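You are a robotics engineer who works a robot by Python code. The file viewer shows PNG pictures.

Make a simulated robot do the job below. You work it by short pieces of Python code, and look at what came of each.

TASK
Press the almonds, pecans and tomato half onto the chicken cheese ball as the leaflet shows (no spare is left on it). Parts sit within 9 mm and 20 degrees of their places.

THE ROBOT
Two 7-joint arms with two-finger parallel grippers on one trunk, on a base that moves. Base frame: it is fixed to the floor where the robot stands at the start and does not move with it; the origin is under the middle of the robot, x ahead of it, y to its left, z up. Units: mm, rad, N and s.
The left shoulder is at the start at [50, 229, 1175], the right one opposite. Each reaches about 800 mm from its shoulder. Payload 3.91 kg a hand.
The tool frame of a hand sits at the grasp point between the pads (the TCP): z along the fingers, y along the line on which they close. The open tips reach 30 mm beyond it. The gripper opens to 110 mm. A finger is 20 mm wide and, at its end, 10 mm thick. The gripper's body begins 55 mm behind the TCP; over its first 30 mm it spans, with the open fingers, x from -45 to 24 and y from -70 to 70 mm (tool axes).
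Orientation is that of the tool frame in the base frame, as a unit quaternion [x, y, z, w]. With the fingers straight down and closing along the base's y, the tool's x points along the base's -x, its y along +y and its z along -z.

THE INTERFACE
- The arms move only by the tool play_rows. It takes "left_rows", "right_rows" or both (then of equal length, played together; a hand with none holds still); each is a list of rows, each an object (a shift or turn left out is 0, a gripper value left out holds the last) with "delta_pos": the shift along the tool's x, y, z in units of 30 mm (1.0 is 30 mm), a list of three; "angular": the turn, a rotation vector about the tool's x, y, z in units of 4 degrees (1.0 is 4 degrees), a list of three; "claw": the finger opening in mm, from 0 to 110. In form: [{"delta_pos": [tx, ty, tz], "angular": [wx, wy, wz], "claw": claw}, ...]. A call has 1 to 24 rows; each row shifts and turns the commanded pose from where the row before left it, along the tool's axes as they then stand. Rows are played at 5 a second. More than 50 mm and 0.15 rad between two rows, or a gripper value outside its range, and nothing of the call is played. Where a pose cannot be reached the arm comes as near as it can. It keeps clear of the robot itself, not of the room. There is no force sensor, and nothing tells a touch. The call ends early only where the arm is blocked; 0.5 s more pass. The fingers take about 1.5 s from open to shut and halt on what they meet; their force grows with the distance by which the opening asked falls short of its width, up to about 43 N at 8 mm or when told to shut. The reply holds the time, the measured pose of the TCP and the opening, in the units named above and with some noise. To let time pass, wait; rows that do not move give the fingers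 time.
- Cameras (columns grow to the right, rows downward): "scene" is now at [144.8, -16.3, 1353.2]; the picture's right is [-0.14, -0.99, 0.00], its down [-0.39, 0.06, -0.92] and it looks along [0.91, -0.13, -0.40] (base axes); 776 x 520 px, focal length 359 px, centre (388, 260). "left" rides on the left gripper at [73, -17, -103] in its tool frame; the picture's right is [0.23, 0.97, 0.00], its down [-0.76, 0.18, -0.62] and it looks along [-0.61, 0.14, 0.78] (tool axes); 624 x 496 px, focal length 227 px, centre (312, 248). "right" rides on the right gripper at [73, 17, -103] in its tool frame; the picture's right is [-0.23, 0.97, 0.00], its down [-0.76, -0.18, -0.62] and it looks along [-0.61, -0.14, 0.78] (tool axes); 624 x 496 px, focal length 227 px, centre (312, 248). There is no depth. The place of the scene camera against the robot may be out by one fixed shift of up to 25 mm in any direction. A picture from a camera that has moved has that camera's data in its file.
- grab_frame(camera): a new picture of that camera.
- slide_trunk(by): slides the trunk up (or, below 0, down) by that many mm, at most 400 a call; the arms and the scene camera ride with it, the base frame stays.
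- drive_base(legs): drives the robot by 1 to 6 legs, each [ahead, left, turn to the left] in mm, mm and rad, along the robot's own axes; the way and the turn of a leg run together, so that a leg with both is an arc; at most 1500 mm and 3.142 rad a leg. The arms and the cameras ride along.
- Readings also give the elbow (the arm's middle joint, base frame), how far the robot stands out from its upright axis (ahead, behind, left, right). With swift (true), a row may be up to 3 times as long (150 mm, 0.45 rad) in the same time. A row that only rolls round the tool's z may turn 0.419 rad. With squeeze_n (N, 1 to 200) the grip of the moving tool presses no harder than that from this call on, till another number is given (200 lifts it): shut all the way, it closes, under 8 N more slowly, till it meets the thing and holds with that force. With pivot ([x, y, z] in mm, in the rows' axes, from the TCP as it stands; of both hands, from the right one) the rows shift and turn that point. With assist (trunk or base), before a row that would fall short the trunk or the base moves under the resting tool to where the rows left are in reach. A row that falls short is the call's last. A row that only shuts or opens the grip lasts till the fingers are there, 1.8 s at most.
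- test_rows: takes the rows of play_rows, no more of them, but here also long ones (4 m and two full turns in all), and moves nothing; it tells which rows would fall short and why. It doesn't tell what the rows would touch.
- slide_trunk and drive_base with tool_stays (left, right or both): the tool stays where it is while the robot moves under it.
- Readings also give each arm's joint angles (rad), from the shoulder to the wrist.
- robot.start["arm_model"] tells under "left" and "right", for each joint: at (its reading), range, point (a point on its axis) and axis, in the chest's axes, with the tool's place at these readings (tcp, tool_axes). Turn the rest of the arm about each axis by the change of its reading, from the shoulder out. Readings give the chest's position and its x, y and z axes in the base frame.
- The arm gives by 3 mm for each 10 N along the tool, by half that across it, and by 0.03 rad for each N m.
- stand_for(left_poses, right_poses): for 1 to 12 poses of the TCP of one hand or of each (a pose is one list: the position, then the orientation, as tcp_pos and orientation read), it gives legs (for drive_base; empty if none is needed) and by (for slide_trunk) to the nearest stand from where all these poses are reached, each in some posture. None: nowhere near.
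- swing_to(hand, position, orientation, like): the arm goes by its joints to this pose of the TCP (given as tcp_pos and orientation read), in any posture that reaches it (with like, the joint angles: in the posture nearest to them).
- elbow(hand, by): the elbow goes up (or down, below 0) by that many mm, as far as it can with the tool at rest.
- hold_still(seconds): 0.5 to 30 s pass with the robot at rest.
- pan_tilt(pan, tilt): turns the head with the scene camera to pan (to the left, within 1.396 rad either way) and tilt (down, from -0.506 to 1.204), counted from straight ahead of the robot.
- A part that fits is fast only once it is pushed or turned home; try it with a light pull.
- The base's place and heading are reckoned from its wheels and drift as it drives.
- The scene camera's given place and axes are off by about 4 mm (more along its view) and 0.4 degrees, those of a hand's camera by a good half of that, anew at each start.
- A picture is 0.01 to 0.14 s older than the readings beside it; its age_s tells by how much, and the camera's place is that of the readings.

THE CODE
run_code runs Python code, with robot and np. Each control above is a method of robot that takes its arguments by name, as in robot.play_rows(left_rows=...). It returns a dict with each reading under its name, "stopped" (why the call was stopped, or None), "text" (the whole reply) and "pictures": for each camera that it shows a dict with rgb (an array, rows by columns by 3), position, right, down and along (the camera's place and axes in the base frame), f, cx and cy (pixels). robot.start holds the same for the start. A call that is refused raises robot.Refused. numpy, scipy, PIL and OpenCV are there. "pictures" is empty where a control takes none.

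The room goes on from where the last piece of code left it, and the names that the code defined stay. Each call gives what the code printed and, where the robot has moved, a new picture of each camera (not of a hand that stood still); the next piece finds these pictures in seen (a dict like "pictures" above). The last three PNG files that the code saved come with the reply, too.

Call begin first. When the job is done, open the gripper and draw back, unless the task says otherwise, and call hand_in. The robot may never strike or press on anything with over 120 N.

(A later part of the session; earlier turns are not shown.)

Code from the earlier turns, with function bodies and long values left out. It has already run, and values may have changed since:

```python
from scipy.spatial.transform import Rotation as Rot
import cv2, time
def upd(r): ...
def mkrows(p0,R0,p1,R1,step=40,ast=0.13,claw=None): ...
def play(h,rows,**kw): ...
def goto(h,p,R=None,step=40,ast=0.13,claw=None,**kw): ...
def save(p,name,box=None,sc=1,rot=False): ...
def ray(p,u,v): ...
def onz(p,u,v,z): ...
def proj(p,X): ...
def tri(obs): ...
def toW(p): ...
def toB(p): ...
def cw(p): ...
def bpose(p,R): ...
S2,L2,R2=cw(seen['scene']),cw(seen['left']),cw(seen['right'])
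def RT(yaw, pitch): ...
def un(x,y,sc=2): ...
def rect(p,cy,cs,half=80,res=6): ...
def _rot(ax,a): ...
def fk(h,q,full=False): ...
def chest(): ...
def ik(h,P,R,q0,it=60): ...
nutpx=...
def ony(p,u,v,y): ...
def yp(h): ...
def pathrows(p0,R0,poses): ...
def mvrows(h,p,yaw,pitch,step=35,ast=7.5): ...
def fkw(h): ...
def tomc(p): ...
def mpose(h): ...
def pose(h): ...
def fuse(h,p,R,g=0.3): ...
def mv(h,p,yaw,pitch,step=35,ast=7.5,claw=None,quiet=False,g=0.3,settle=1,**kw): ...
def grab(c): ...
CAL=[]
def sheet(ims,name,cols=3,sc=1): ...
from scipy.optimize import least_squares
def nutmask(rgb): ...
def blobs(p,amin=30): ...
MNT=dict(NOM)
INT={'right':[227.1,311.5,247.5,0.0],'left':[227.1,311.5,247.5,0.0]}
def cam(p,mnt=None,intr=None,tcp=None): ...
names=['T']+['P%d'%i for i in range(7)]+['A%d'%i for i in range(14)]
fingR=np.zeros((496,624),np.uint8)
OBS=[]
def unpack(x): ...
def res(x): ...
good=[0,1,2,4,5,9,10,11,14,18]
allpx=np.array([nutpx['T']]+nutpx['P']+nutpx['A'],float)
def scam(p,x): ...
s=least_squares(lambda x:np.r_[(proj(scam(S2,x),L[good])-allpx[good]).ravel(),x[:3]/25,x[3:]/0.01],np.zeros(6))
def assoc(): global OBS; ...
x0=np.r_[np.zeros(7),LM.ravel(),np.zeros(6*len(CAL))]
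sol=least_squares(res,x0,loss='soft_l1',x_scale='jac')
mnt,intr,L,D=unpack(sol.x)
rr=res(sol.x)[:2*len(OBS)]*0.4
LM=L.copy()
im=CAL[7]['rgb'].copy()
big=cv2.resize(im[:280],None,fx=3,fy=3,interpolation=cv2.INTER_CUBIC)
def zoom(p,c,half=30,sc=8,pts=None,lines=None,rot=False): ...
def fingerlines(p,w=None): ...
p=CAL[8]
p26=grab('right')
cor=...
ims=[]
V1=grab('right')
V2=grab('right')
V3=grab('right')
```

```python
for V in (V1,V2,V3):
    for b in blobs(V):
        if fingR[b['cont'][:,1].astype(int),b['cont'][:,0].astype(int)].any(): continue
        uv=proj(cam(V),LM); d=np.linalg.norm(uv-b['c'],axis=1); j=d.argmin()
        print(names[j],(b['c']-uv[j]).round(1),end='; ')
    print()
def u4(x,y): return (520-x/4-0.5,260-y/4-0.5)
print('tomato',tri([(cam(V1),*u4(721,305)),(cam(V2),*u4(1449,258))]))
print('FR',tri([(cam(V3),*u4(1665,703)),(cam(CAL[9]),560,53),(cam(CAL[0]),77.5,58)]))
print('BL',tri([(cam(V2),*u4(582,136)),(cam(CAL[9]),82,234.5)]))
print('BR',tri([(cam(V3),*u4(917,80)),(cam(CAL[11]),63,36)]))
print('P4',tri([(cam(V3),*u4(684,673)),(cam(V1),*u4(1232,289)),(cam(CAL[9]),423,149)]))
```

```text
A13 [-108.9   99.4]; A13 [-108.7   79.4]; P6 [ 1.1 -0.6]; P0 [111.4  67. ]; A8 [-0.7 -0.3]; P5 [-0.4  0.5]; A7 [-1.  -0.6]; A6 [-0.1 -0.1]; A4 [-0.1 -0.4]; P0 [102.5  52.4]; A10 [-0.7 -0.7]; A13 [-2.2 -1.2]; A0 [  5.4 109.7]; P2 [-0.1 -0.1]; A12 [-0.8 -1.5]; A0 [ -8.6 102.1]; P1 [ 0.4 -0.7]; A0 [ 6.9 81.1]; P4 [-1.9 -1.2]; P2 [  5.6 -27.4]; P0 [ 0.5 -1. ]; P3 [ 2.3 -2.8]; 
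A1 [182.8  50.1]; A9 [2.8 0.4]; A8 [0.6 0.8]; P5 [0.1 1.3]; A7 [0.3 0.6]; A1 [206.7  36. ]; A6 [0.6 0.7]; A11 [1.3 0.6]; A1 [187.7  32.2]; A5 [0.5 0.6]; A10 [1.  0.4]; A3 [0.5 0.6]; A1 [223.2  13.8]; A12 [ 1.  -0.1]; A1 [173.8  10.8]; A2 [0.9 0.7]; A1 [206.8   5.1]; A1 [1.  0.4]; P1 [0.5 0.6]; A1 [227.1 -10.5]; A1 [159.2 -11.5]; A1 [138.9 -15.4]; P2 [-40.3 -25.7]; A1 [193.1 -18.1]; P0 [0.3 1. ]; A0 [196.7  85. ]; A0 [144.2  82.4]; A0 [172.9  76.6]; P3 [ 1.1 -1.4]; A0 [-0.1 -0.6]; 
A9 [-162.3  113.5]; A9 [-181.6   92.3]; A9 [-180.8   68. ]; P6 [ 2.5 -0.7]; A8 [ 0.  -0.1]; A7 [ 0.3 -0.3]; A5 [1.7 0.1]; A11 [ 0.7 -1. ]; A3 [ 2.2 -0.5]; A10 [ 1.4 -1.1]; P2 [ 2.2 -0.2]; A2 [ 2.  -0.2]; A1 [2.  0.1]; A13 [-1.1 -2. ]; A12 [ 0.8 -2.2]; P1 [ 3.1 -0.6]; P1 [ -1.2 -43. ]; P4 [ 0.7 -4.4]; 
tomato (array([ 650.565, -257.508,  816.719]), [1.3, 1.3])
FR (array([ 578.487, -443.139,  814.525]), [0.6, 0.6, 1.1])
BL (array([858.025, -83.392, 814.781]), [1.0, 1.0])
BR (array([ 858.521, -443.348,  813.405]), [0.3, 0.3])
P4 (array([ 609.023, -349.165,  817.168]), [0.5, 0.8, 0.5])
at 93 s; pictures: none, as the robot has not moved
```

```python
ZT=814.3
BC=np.array([515,112,850.])
def viewpose(yaw,pit,d=115,c=None,x=5):
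    R=RT(yaw,pit); return (BC if c is None else c)-R@np.array([x,0,d])
def test(h,p,yaw,pit):
    rows=mvrows(h,p,yaw,pit,step=100,ast=20)
    return robot.test_rows(**{h+'_rows':rows})['text']
mv('right',[600,-200,980],0,0)
mv('right',[520,60,1010],0,0)
BV=[]
for yaw,pit in [(0,0),(0,-18),(40,20),(-60,0),(-90,15),(-135,15),(-180,15),(-225,20),(-250,45)]:
    p=viewpose(yaw,pit); t=test('right',p,yaw,pit)
    if 'every row is in reach' not in t: print(yaw,pit,t); continue
    mv('right',p,yaw,pit); BV.append(grab('right'))
sheet([c['rgb'][:300,130:500] for c in BV],'a.png',3,1.6)
```

```text
right at [ 599.6 -200.3  979.9] err [-0.4 -0.3 -0.1] ang 0.26 open 110.0 q [ 1.28  0.89 -1.22  1.84 -1.72  1.74 -2.24] cz 1177.2
right at [ 520.    59.7 1009.5] err [-0.  -0.3 -0.5] ang 0.2 open 110.0 q [ 1.49  0.22 -1.41  1.81 -1.61  1.73 -1.55] cz 1174.2
right at [520.6 111.5 966.2] err [ 0.6 -0.5  1.2] ang 0.23 open 110.0 q [ 1.44  0.06 -1.49  1.66 -1.7   1.65 -1.55] cz 1174.2
right at [554.2 111.5 958. ] err [-1.1 -0.5  0.2] ang 0.39 open 110.0 q [ 1.39 -0.01 -1.43  1.26 -1.48  1.74 -1.85] cz 1174.2
right at [487.6  90.7 960. ] err [-0.9  1.   0.2] ang 0.17 open 110.0 q [ 1.44  0.24 -1.58  2.09 -2.02  1.45 -1.98] cz 1174.2
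right at [517.8 106.6 964.8] err [ 0.3 -1.  -0.2] ang 0.11 open 110.0 q [ 1.35  0.06 -1.41  1.68 -1.78  1.73 -0.51] cz 1175.8
right at [515.3 137.1 963.1] err [0.3 0.1 0.7] ang 0.22 open 110.0 q [ 1.54 -0.19 -1.64  1.39 -1.59  1.77  0.01] cz 1178.1
right at [532.9 129.5 962.6] err [ 0.3 -0.1  0.2] ang 0.34 open 110.0 q [ 1.5  -0.14 -1.58  1.27 -1.48  1.76  0.64] cz 1178.6
right at [539.4 113.1 962.7] err [-0.5  1.1  0.3] ang 0.18 open 110.0 q [ 1.46  0.02 -1.54  1.38 -1.43  1.64  1.37] cz 1178.6
right at [540.5  86.4 959.2] err [ 1.  -1.1 -0.6] ang 0.18 open 110.0 q [ 1.41  0.25 -1.5   1.6  -1.43  1.42  2.12] cz 1178.6
right at [542.2  39.1 934.2] err [ 0.6  0.2 -0.7] ang 0.19 open 110.0 q [ 1.13  0.6  -1.36  1.77 -1.32  1.07  2.2 ] cz 1178.6
at 113 s; pictures: scene, right, a.png
```

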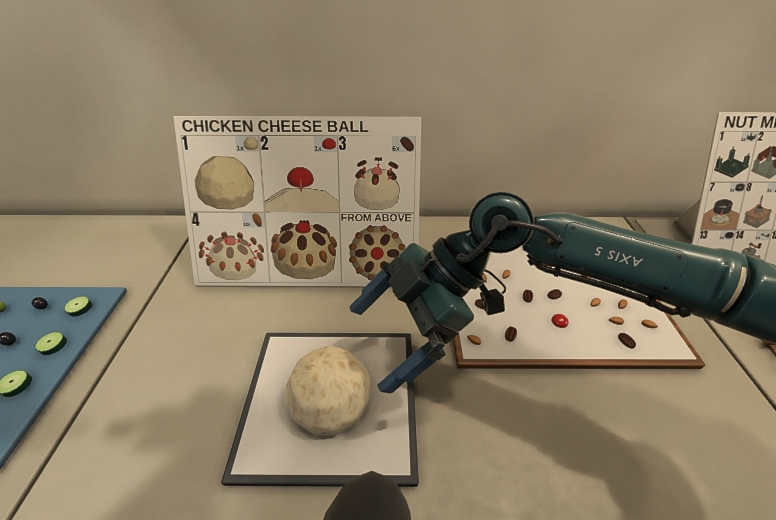

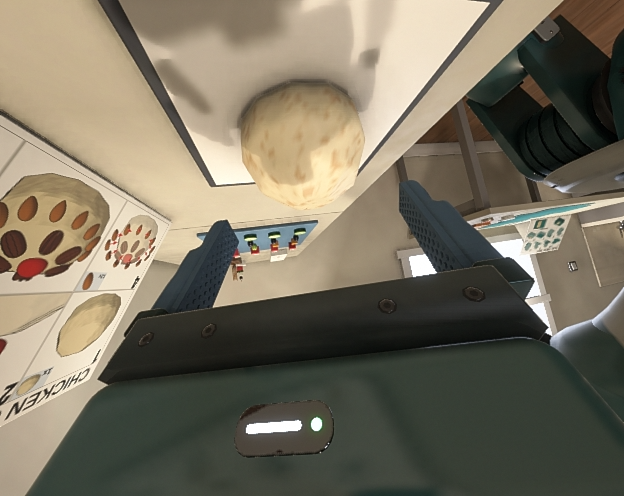

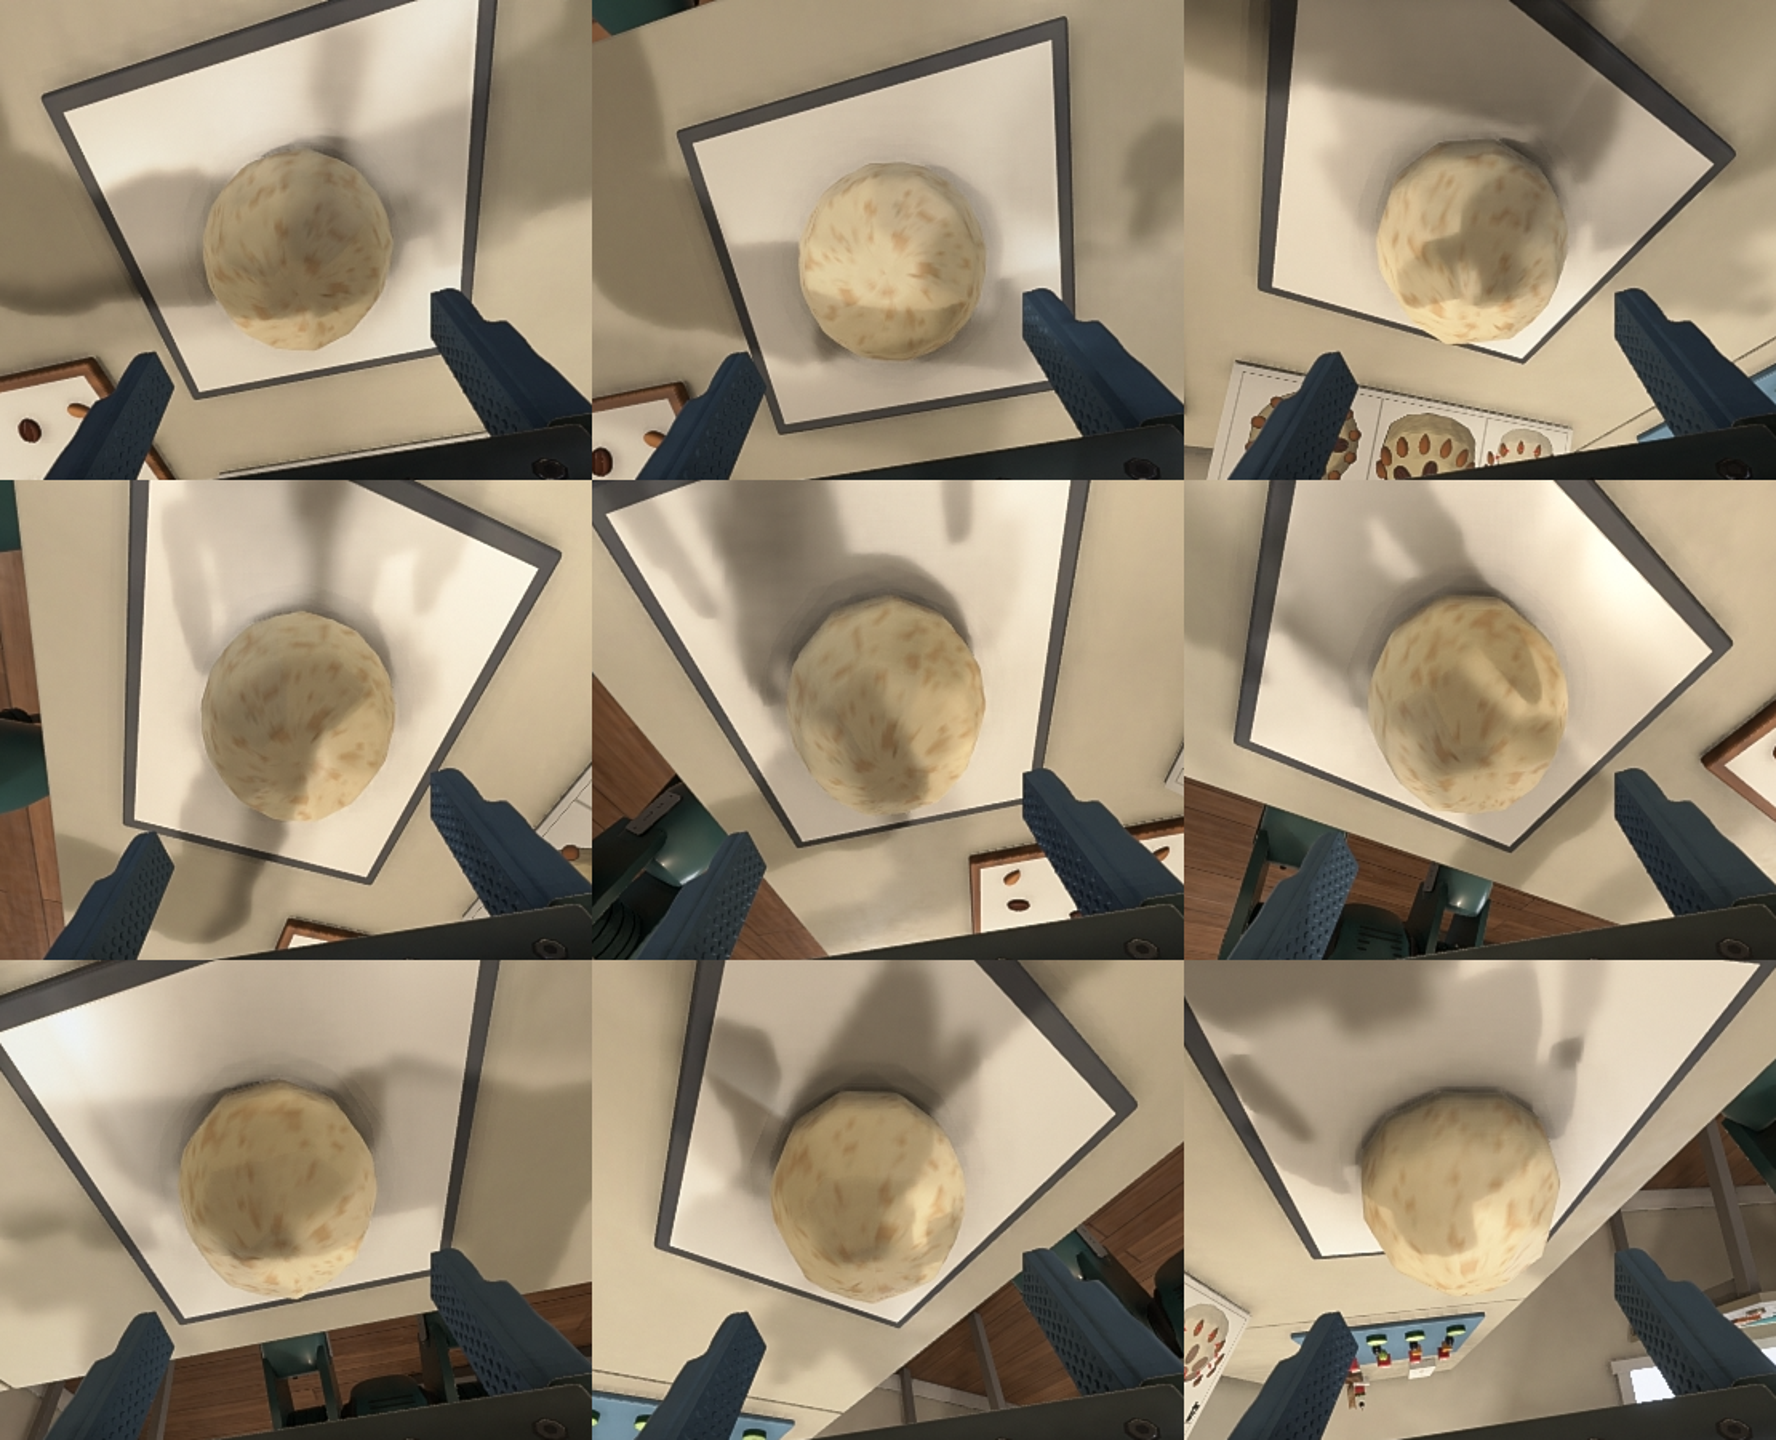

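```python
for yaw,pit,d in [(-270,55,110),(-240,55,110)]:
    p=viewpose(yaw,pit,d,c=np.array([515,112,862.])); t=test('right',p,yaw,pit)
    if 'every row is in reach' not in t: print(yaw,pit,t); continue
    mv('right',p,yaw,pit); BV.append(grab('right'))
def yel(rgb):
    im=cv2.GaussianBlur(rgb.astype(np.float32),(0,0),0.7); return (im[...,1]-im[...,2])/(im[...,1]+5)
ims=[]
for c in BV[-3:]:
    ims.append(zoom(c,proj(cam(c),[515,112,855]),80,5,rot=True))
sheet(ims[1:],'a.png',2)
ims=[]
for c in BV:
    y=np.clip(yel(c['rgb'])*700,0,255).astype(np.uint8); ims.append(zoom({'rgb':np.dstack([y]*3)},proj(cam(c),[515,112,855]),80,3,rot=True))
sheet(ims,'b.png',4)
```

```text
right at [515.9  24.3 928.3] err [ 0.9 -0.4 -0.9] ang 0.19 open 110.0 q [ 0.99  0.82 -1.38  2.05 -1.52  0.67  2.52] cz 1178.0
right at [559.1  36.1 930.3] err [ 0.5 -0.4  1.1] ang 0.22 open 110.0 q [ 1.08  0.52 -1.29  1.52 -1.07  1.23  1.81] cz 1178.1
at 116 s; pictures: scene, right, a.png, b.png
```

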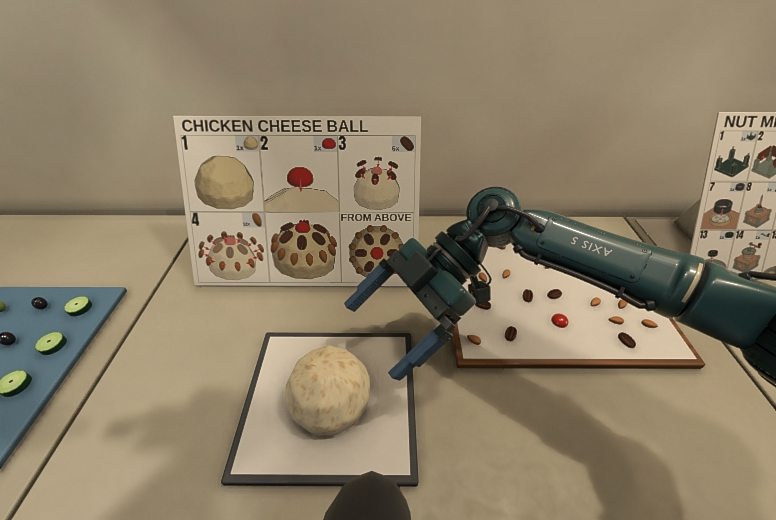

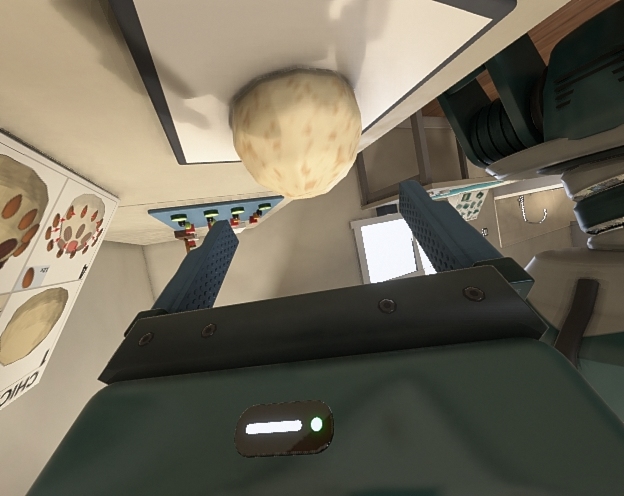

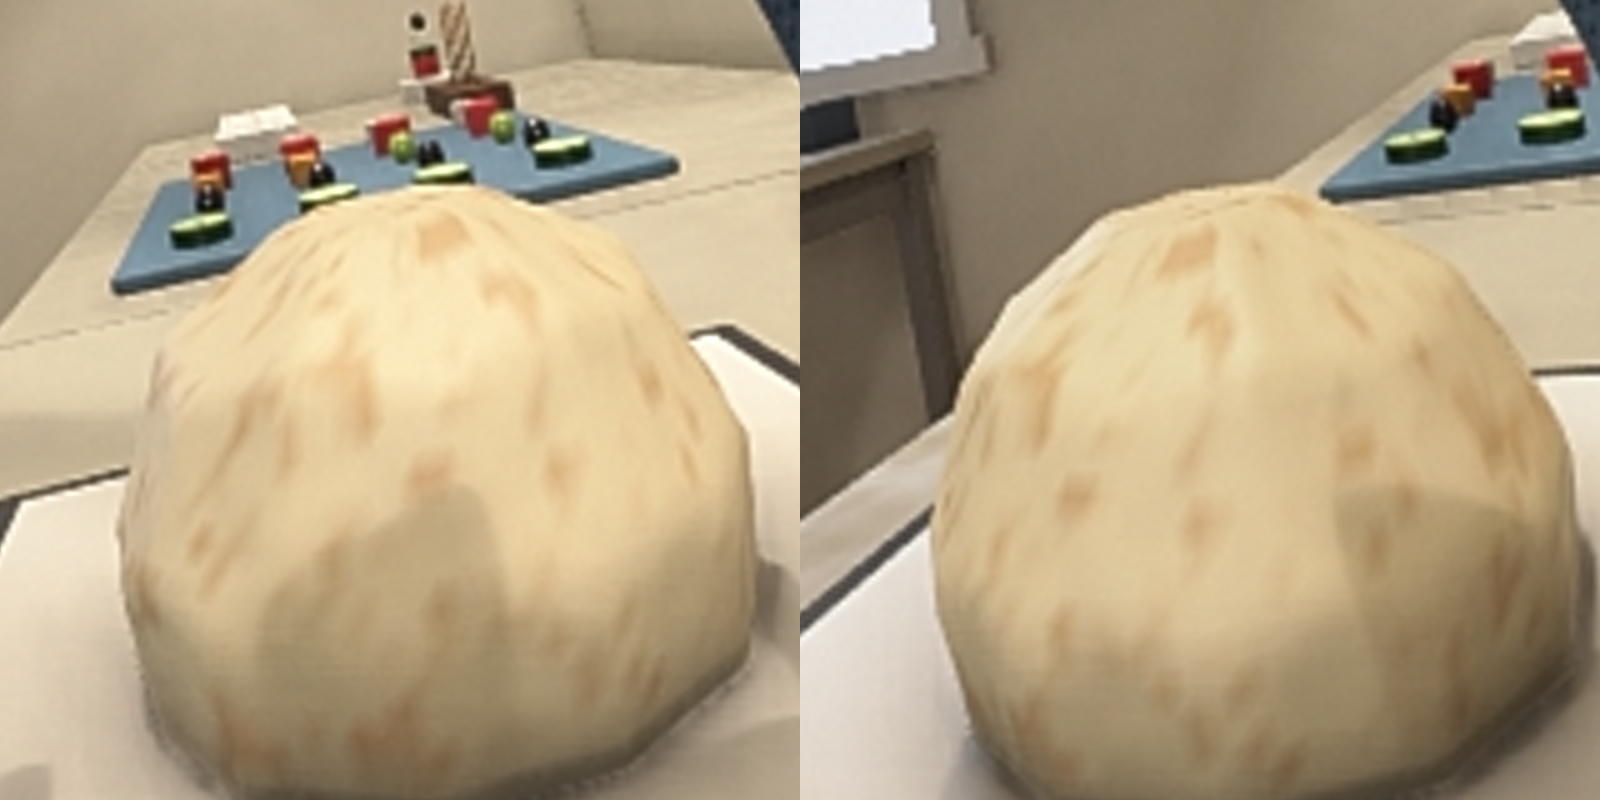

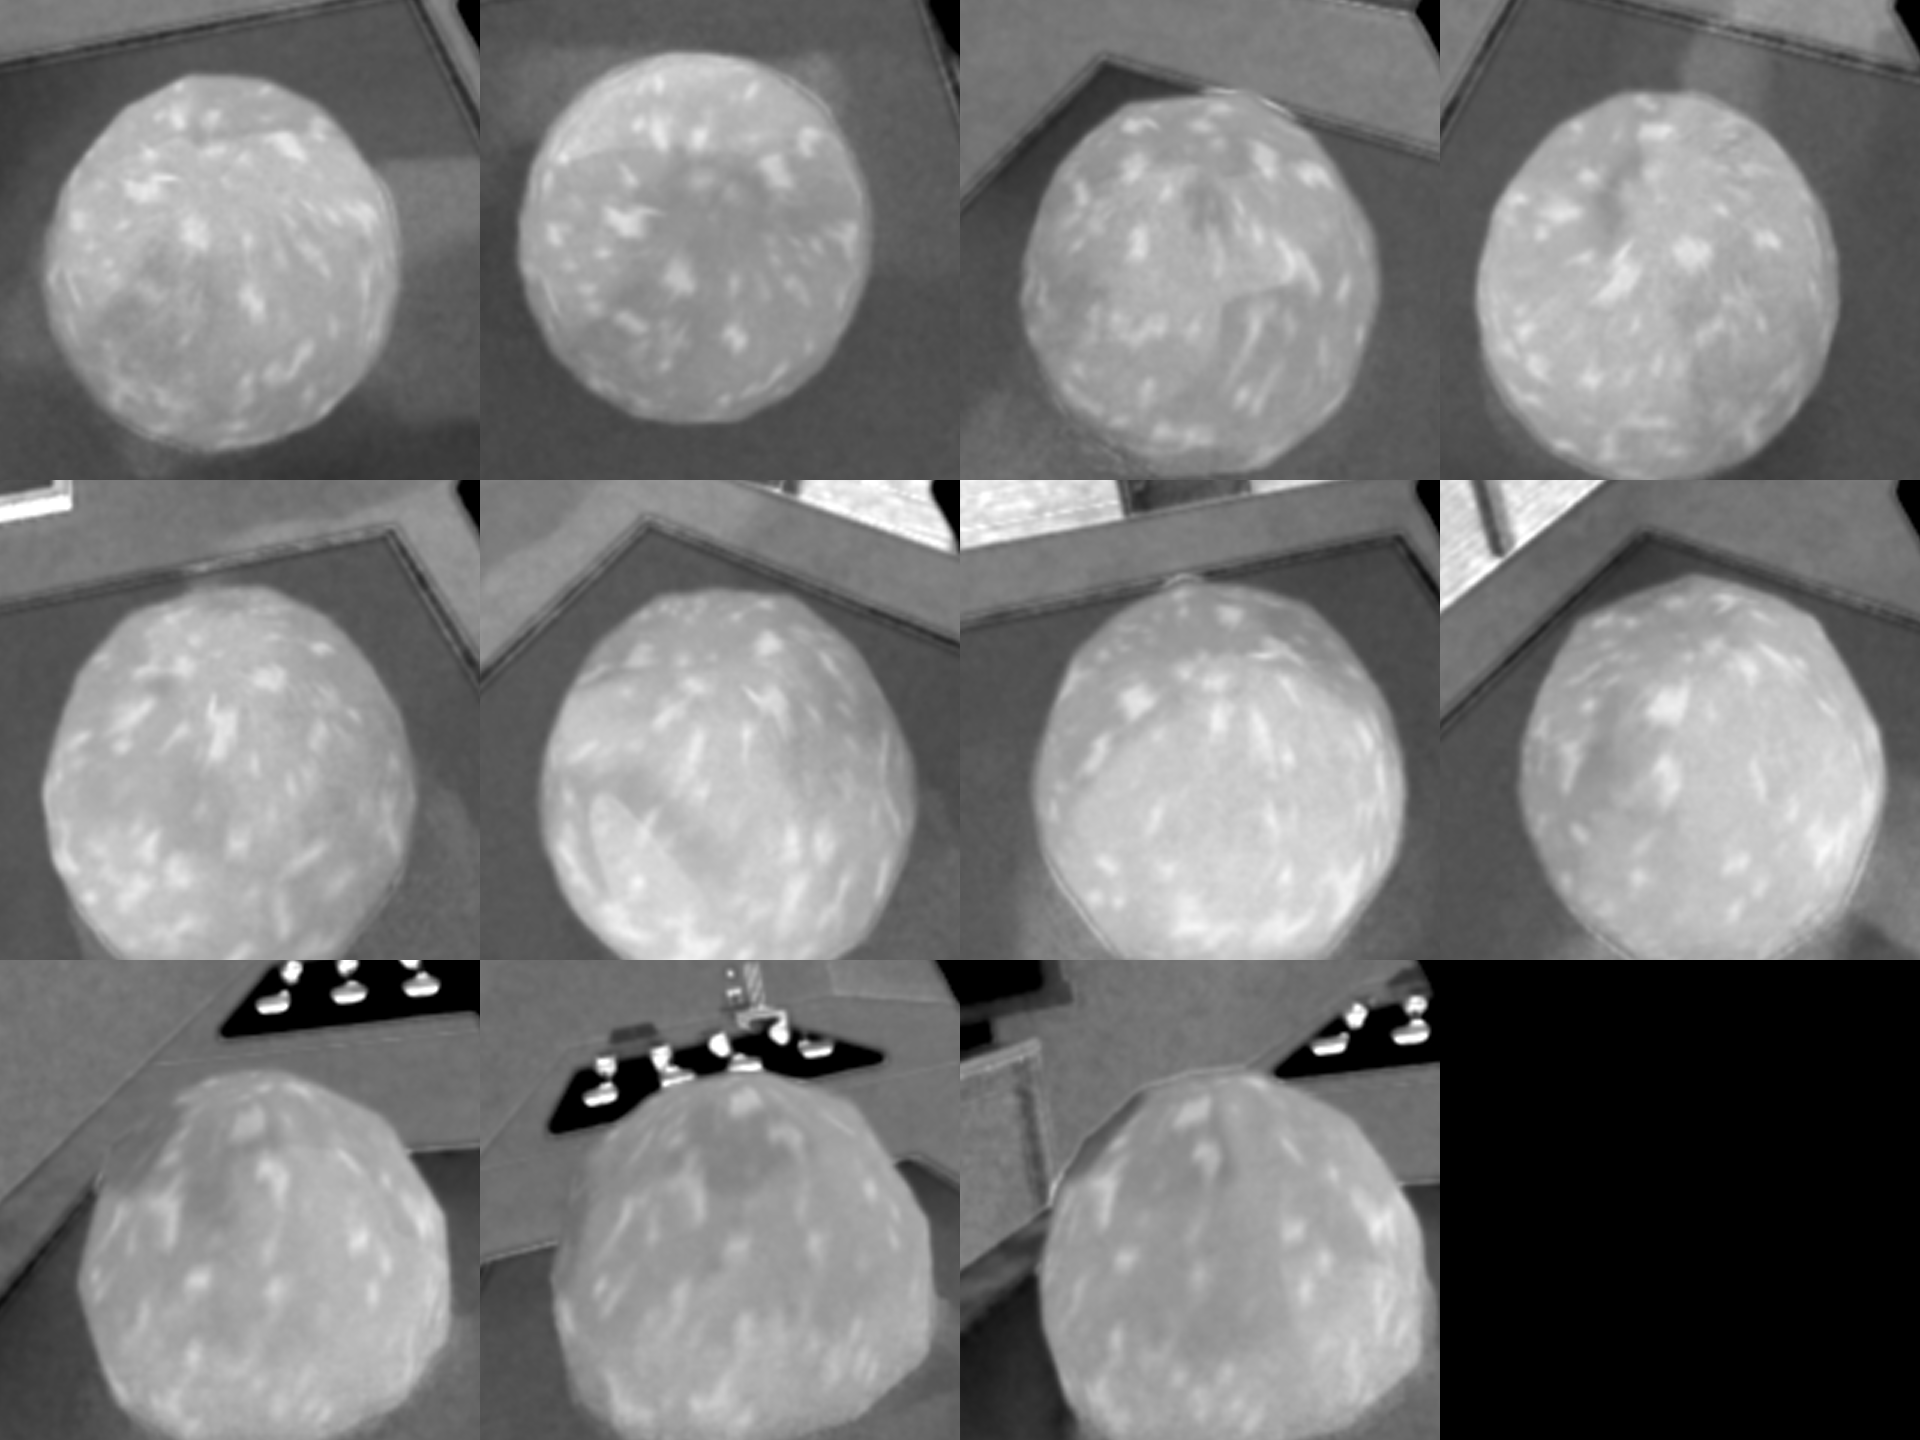

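```python
from scipy.ndimage import map_coordinates
from scipy.spatial import ConvexHull
def ballcont(c,ctr,n=180):
    Y=yel(c['rgb']); c0=proj(cam(c),ctr); out=[]
    for a in np.linspace(0,2*np.pi,n,endpoint=False):
        d=np.array([np.cos(a),np.sin(a)]); t=np.arange(40,100,0.25); P=c0+t[:,None]*d
        v=map_coordinates(Y,[P[:,1],P[:,0]],order=1,mode='nearest')
        k=np.argmax(v<0.165)
        if k<16 or k>len(t)-17: continue
        vi=v[k-14:k-8].mean(); vo=v[k+8:k+14].mean()
        if vi-vo<0.06 or vo>0.15 or vo<0.06: continue
        th=(min(vi,0.27)+vo)/2; kk=k-12+np.argmax(v[k-12:]<th)
        out.append(c0+d*(t[kk]-0.25*(th-v[kk])/(v[kk-1]-v[kk]+1e-9)))
    return np.array(out)
CT=[ballcont(c,[515,112,850]) for c in BV];print([len(c) for c in CT])
def ballverts(x,N):
    cx,cy,ph=x[:3]; rz=x[3:].reshape(-1,2); a=ph+np.arange(N)*2*np.pi/N
    return np.concatenate([np.c_[cx+r*np.cos(a),cy+r*np.sin(a),np.full(N,z)] for r,z in rz])
def sdist(uv,pts):
    H=ConvexHull(uv).equations; return (pts@H[:,:2].T+H[:,2]).max(1)
CB=[cam(c) for c in BV]
def bres(x,N): V=ballverts(x,N); return np.concatenate([sdist(proj(c,V),p) for c,p in zip(CB,CT) if len(p)])
best={}
for N in (10,12,14,16,18,24):
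    o=[]
    for ph in np.arange(3)*2*np.pi/N/3:
        x0=np.r_[515,112,ph,52,812,58,840,45,870,18,888]
        s=least_squares(bres,x0,args=(N,),loss='soft_l1',f_scale=0.5,x_scale=[1,1,0.02]+[1]*8); o.append(s)
    s=min(o,key=lambda s:s.cost); best[N]=s; print(N,round(s.cost,1),s.x[:2],np.degrees(s.x[2])%(360/N),s.x[3:])
```

```text
[156, 157, 138, 166, 160, 173, 148, 134, 76, 70, 71]
10 576.1 [520.044 116.211] 3.1115647744625754 [ 56.031 813.188  59.609 839.968  46.149 870.69   20.006 891.837]
12 467.9 [519.912 116.201] 29.62770941525071 [ 56.241 813.609  58.788 840.689  45.823 870.559  21.299 890.648]
14 426.1 [519.839 116.198] 6.7923033924302505 [ 55.78  813.889  58.543 840.068  45.823 870.074  18.658 892.166]
16 407.8 [519.859 116.158] 9.114214684982132 [ 55.541 813.872  58.392 839.88   45.921 869.725  20.888 890.485]
18 407.8 [519.879 116.17 ] 0.8552253354568116 [ 55.473 813.934  58.211 840.202  45.722 869.878  20.824 890.386]
24 392.8 [519.865 116.197] 0.7336677686300063 [ 55.274 813.989  57.96  839.904  46.019 869.191  19.56  891.202]
at 116 s; pictures: none, as the robot has not moved
```

```python
x=best[24].x; V=ballverts(x,24); ims=[]
for c,p in zip(CB,CT):
    uv=proj(c,V); H=ConvexHull(uv); l=uv[np.r_[H.vertices,H.vertices[0]]]
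    im=zoom(c,proj(c,[520,116,848]),80,4,lines=[l],rot=False); ims.append(im[::-1,::-1])
sheet(ims[:6],'a.png',3); sheet(ims[6:],'b.png',3)
for c,p in zip(CB,CT): d=sdist(proj(c,V),p); print(d.mean().round(2),d.std().round(2),d.min().round(1),d.max().round(1))
```

```text
-0.26 0.5 -1.5 0.8
-0.23 1.25 -3.2 2.2
1.68 8.68 -1.5 40.8
0.18 0.57 -1.0 1.6
0.11 0.63 -1.6 2.1
0.13 0.72 -1.6 2.0
0.03 0.8 -2.8 1.7
0.08 0.7 -1.2 2.3
0.2 0.82 -1.4 1.9
0.23 1.49 -2.5 10.3
0.49 1.17 -2.7 3.5
at 116 s; pictures: a.png, b.png
```

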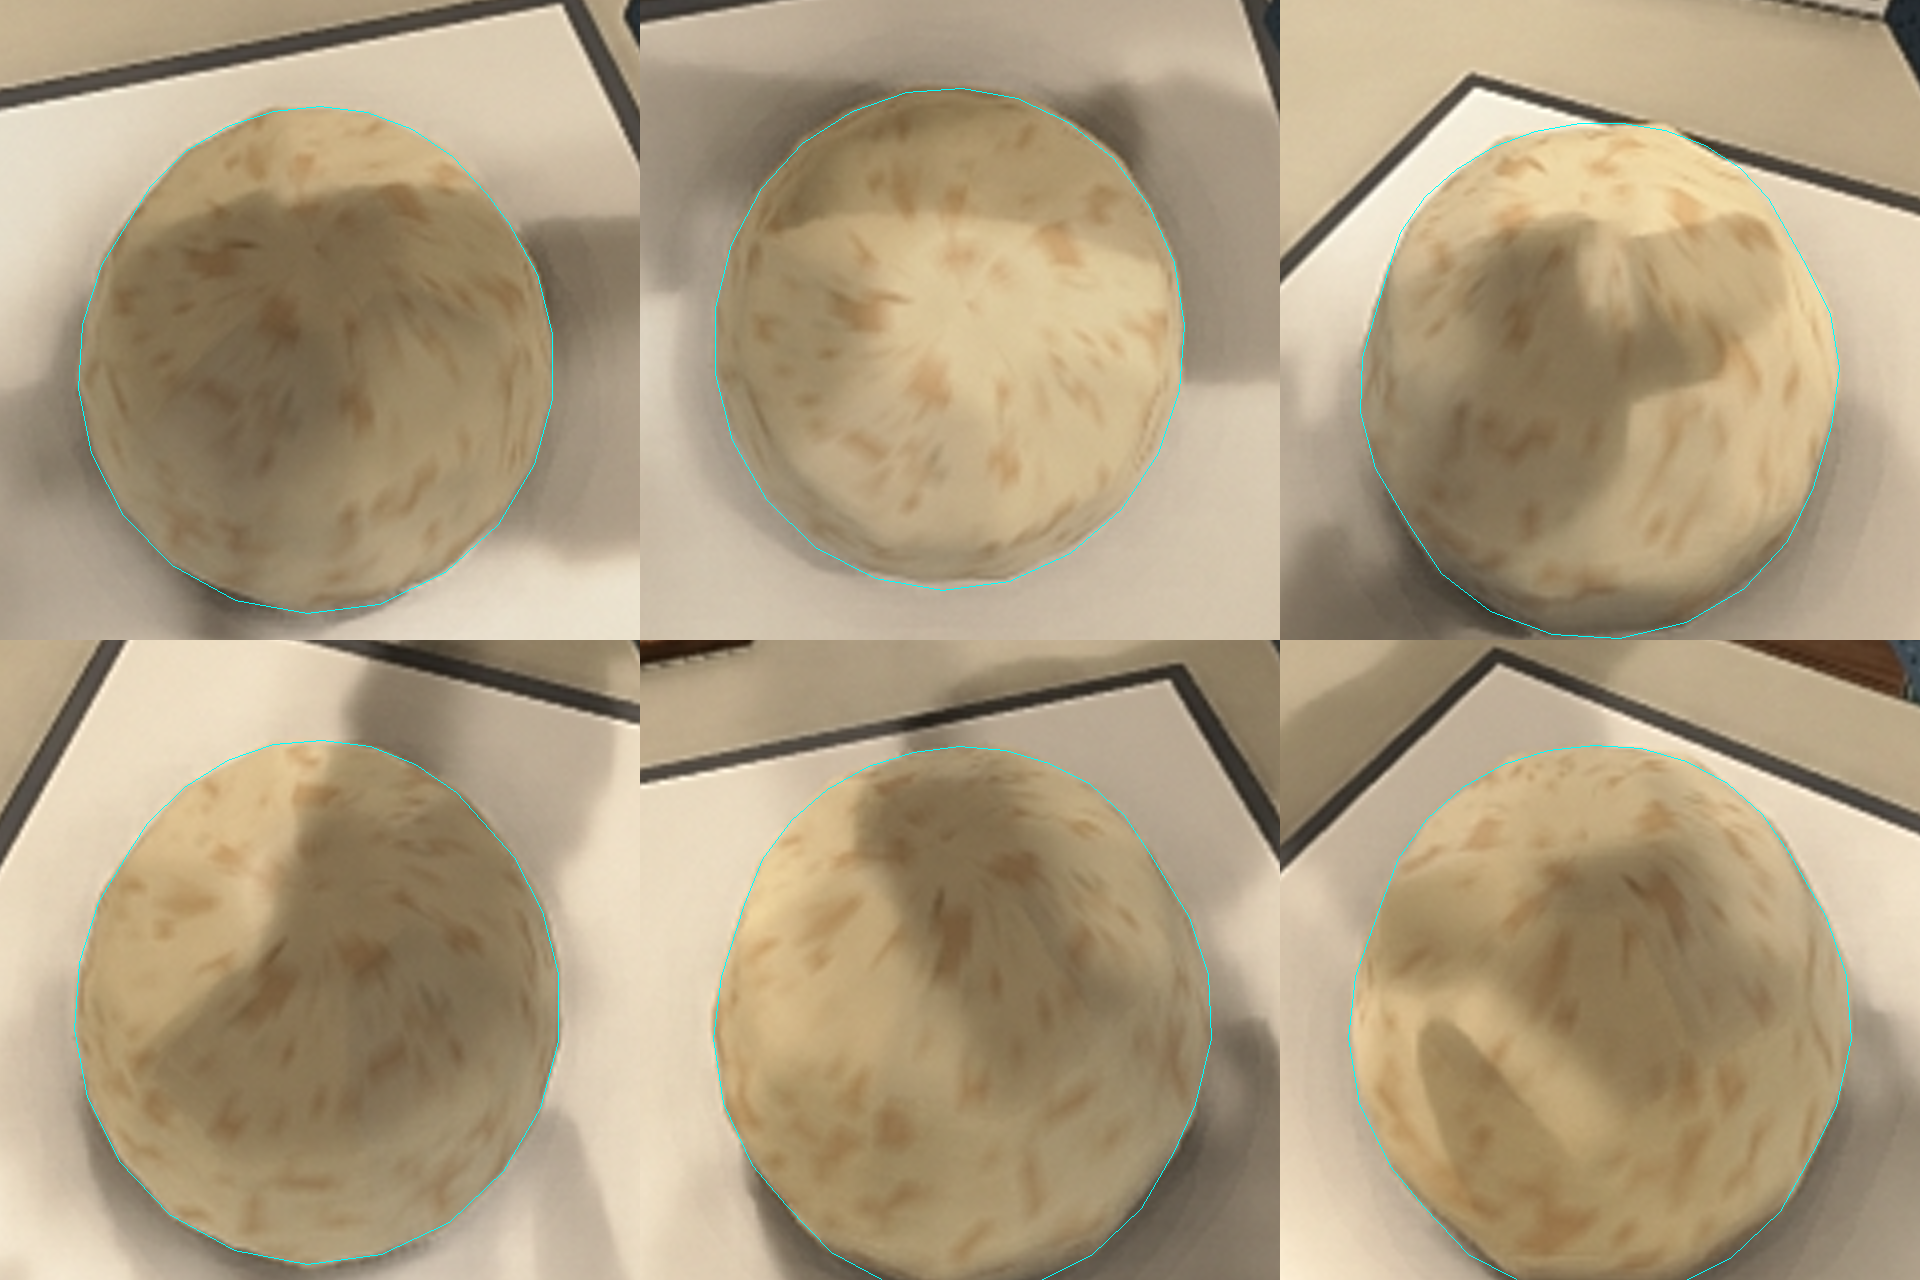

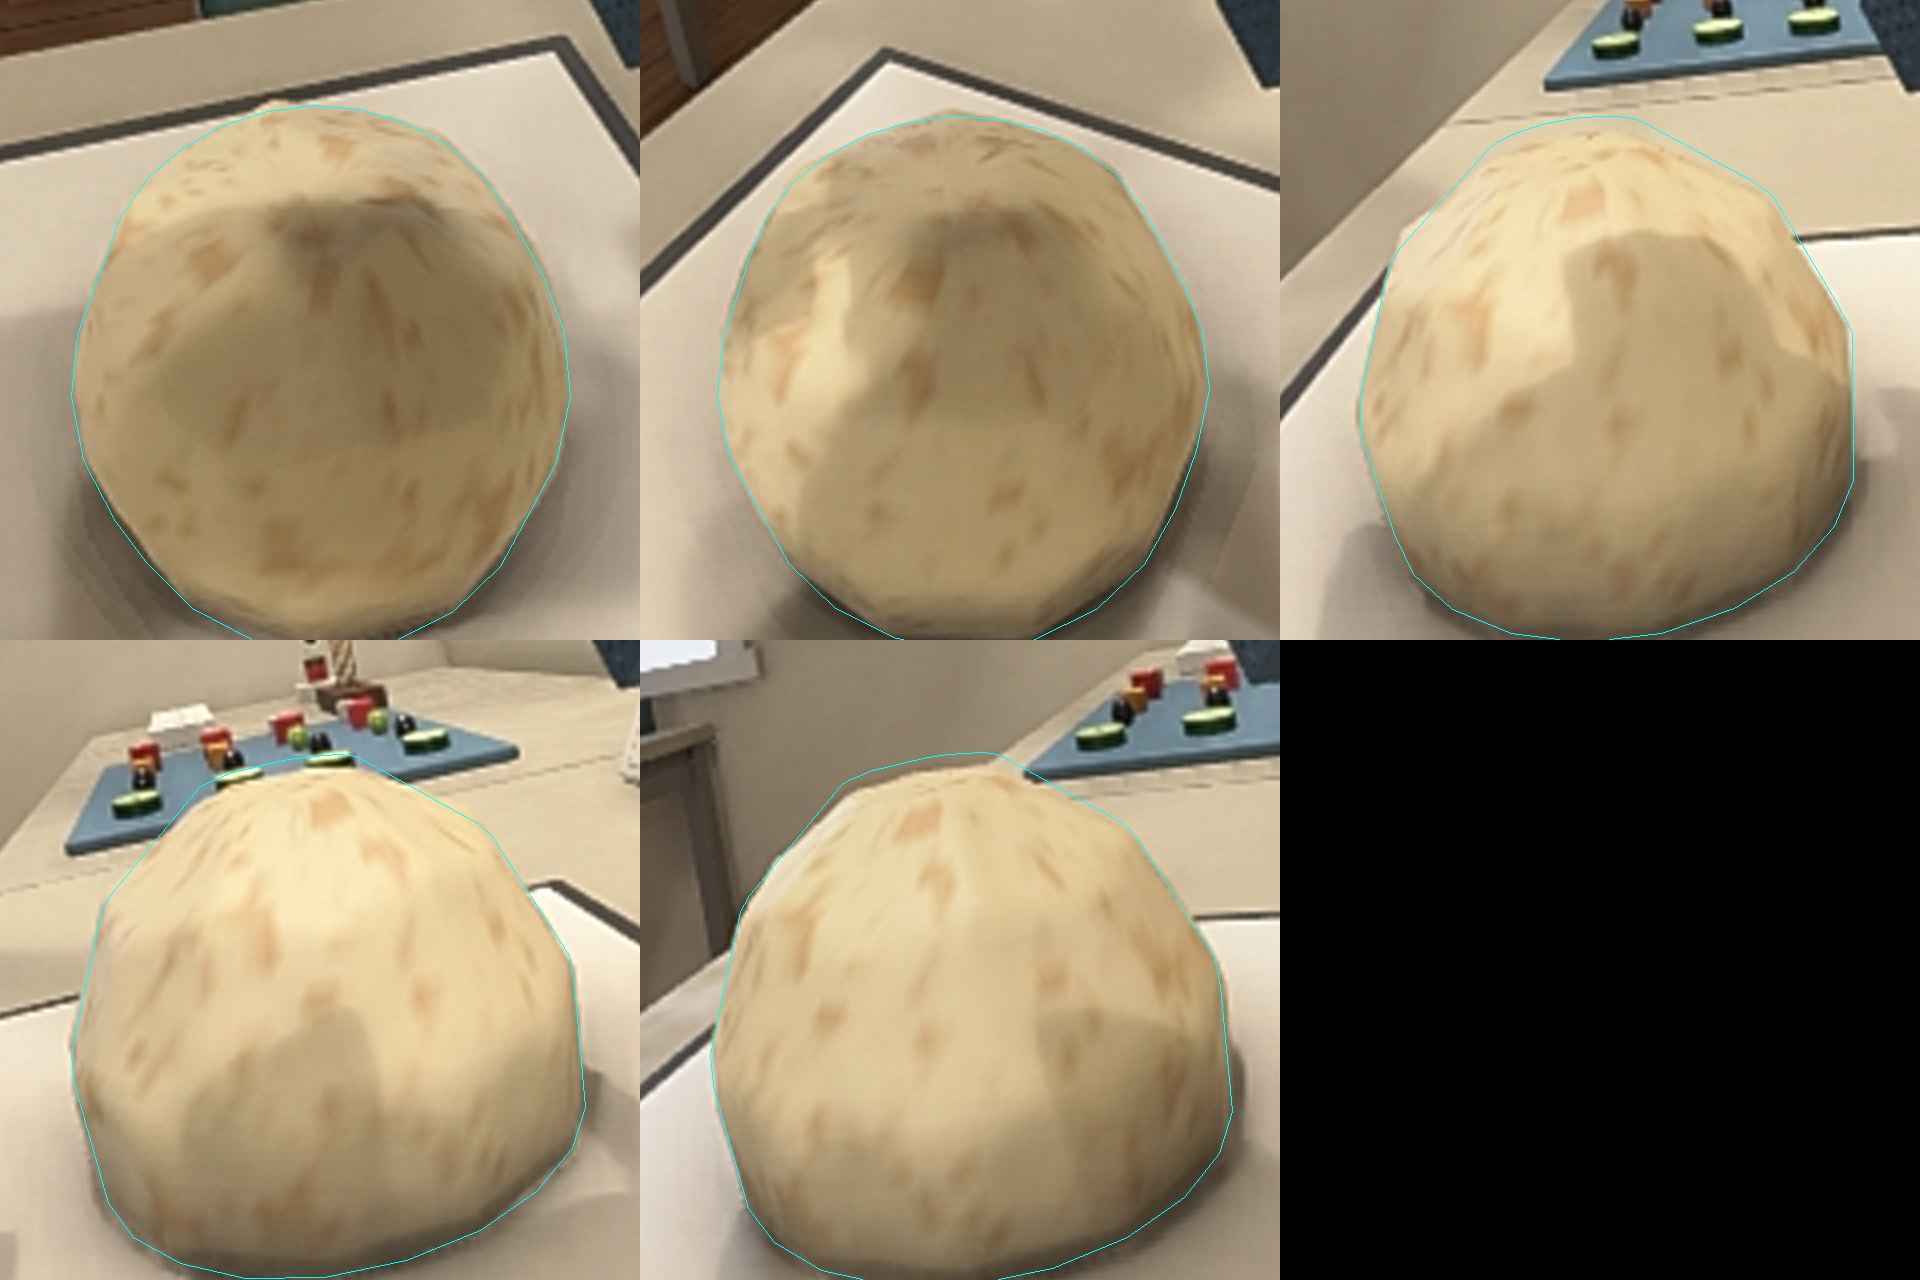

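```python
from scipy.spatial import HalfspaceIntersection
# manual top outline points from the 5x rotated zooms of BV[9], BV[10]
def unz(c,ctr,half,sc,x,y):
    c0=proj(c,ctr);x0,y0=int(c0[0])-half,int(c0[1])-half;n=2*half*sc
    return [x0+(n-1-x+0.5)/sc-0.5,y0+(n-1-y+0.5)/sc-0.5]
ex9=[(235,270),(262,241),(290,217),(320,203),(360,192),(410,184),(465,184),(500,194),(530,203),(570,217),(610,235),(640,272),(670,318),(200,305),(165,342),(150,385),(135,450)]
ex10=[(1012,293),(1045,265),(1080,236),(1110,214),(1160,195),(1215,187),(1270,183),(1310,192),(1350,208),(1400,235),(1450,262),(1490,320),(1525,372),(985,338),(960,390)]
CT2=[]
for c,p in zip(CB,CT):
    d=sdist(proj(c,V),p); CT2.append(p[abs(d)<4])
CT2[9]=np.r_[CT2[9],[unz(CB[9],[515,112,855],80,5,*q) for q in ex9]*3]
CT2[10]=np.r_[CT2[10],[unz(CB[10],[515,112,855],80,5,q[0]-800,q[1]) for q in ex10]*3]
def planes(x,n1=6,n2=12,n3=12):
    cx,cy,h,p1,t1,d1,p2,t2,d2,p3,t3,d3=x[:12]; c=np.array([cx,cy,835.]); H=[[0,0,1,-h],[0,0,-1,812.5]]
    for n,p,t,d in((n1,p1,t1,d1),(n2,p2,t2,d2),(n3,p3,t3,d3)):
        for k in range(n):
            a=np.radians(p+360*k/n);tt=np.radians(t);nn=np.array([np.sin(tt)*np.cos(a),np.sin(tt)*np.sin(a),np.cos(tt)]);H.append([*nn,-nn@c-d])
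    return np.array(H),c
def pverts(x,*a): H,c=planes(x,*a); return HalfspaceIntersection(H,c).intersections
def pres(x,*a): V=pverts(x,*a); return np.concatenate([sdist(proj(c,V),p) for c,p in zip(CB,CT2)])
print('lathe',least_squares(lambda x:np.concatenate([sdist(proj(c,ballverts(x,24)),p) for c,p in zip(CB,CT2)]),best[24].x,loss='soft_l1',f_scale=0.5).cost)
o=[]
for p1 in (0,15,30,45):
  for p2 in (0,15):
    for p3 in (0,15):
        s=least_squares(pres,[520,116,888,p1,36,54,p2,68,55,p3,96,56],loss='soft_l1',f_scale=0.5,max_nfev=25); o.append(s)
for s in sorted(o,key=lambda s:s.cost)[:8]: print(round(s.cost,1),s.x.round(1))
```

```text
lathe 269.8405249174367
235.2 [519.9 116.3 888.8  29.6  35.   53.6  14.   67.5  54.5  -1.1  97.3  55.8]
235.2 [519.9 116.3 888.8  29.8  35.   53.6  14.   67.5  54.5  -1.1  97.3  55.8]
235.2 [519.9 116.3 888.8  29.8  35.   53.6  14.   67.5  54.5  -1.2  97.3  55.8]
235.2 [519.9 116.3 888.8  29.8  35.   53.6  14.   67.5  54.5  28.8  97.3  55.8]
235.2 [519.9 116.3 888.8  29.8  35.   53.6  14.   67.5  54.5  28.8  97.3  55.8]
235.2 [519.9 116.3 888.8  29.8  35.   53.6  14.   67.5  54.5  -1.2  97.3  55.8]
235.2 [519.9 116.3 888.8  29.8  35.   53.6  14.   67.5  54.5  28.8  97.3  55.8]
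235.2 [519.9 116.3 888.8 -30.2  35.   53.6  14.   67.5  54.5  -1.2  97.3  55.8]
at 116 s; pictures: none, as the robot has not moved
```

```python
xb=sorted(o,key=lambda s:s.cost)[0].x
def pres2(x):
    V=pverts(x[:12]);D=x[12:].reshape(-1,3)
    return np.r_[np.concatenate([sdist(proj(c,V-d),p) for c,p,d in zip(CB,CT2,D)]),D.ravel()*2]
s=least_squares(pres2,np.r_[xb,np.zeros(3*len(CB))],loss='soft_l1',f_scale=0.5,max_nfev=30);print(s.cost,s.x[:12].round(1));print(s.x[12:].reshape(-1,3).round(1))
xb=s.x[:12];DB=s.x[12:].reshape(-1,3)
V=pverts(xb); ims=[]
for c,p,d in zip(CB,CT2,DB):
    uv=proj(c,V-d); H=ConvexHull(uv); l=uv[np.r_[H.vertices,H.vertices[0]]]
    im=zoom(c,proj(c,[520,116,845]),80,4,lines=[l],rot=False); ims.append(im[::-1,::-1])
    print(sdist(uv,p).std().round(2),end=' ')
sheet([ims[i] for i in (1,2,6,8,9,10)],'a.png',3)
```

```text
123.062919438942 [519.9 116.4 887.9  29.6  35.2  53.2  14.8  67.4  54.4  -0.4  97.1  56.1]
[[-0.6  0.4  0.4]
 [-1.4  0.7 -0.3]
 [-0.5  0.2  0.6]
 [ 0.2  0.1 -0.5]
 [-0.1  0.3 -0.6]
 [ 0.3 -0.1 -0.5]
 [ 0.4 -0.2 -0.4]
 [ 0.4 -0.1 -0. ]
 [ 1.  -0.  -0.1]
 [-0.1 -1.2 -0.5]
 [-0.2 -0.6 -0.4]]
0.43 0.43 0.45 0.44 0.55 0.39 0.46 0.34 0.37 0.49 0.96
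at 116 s; pictures: a.png
```

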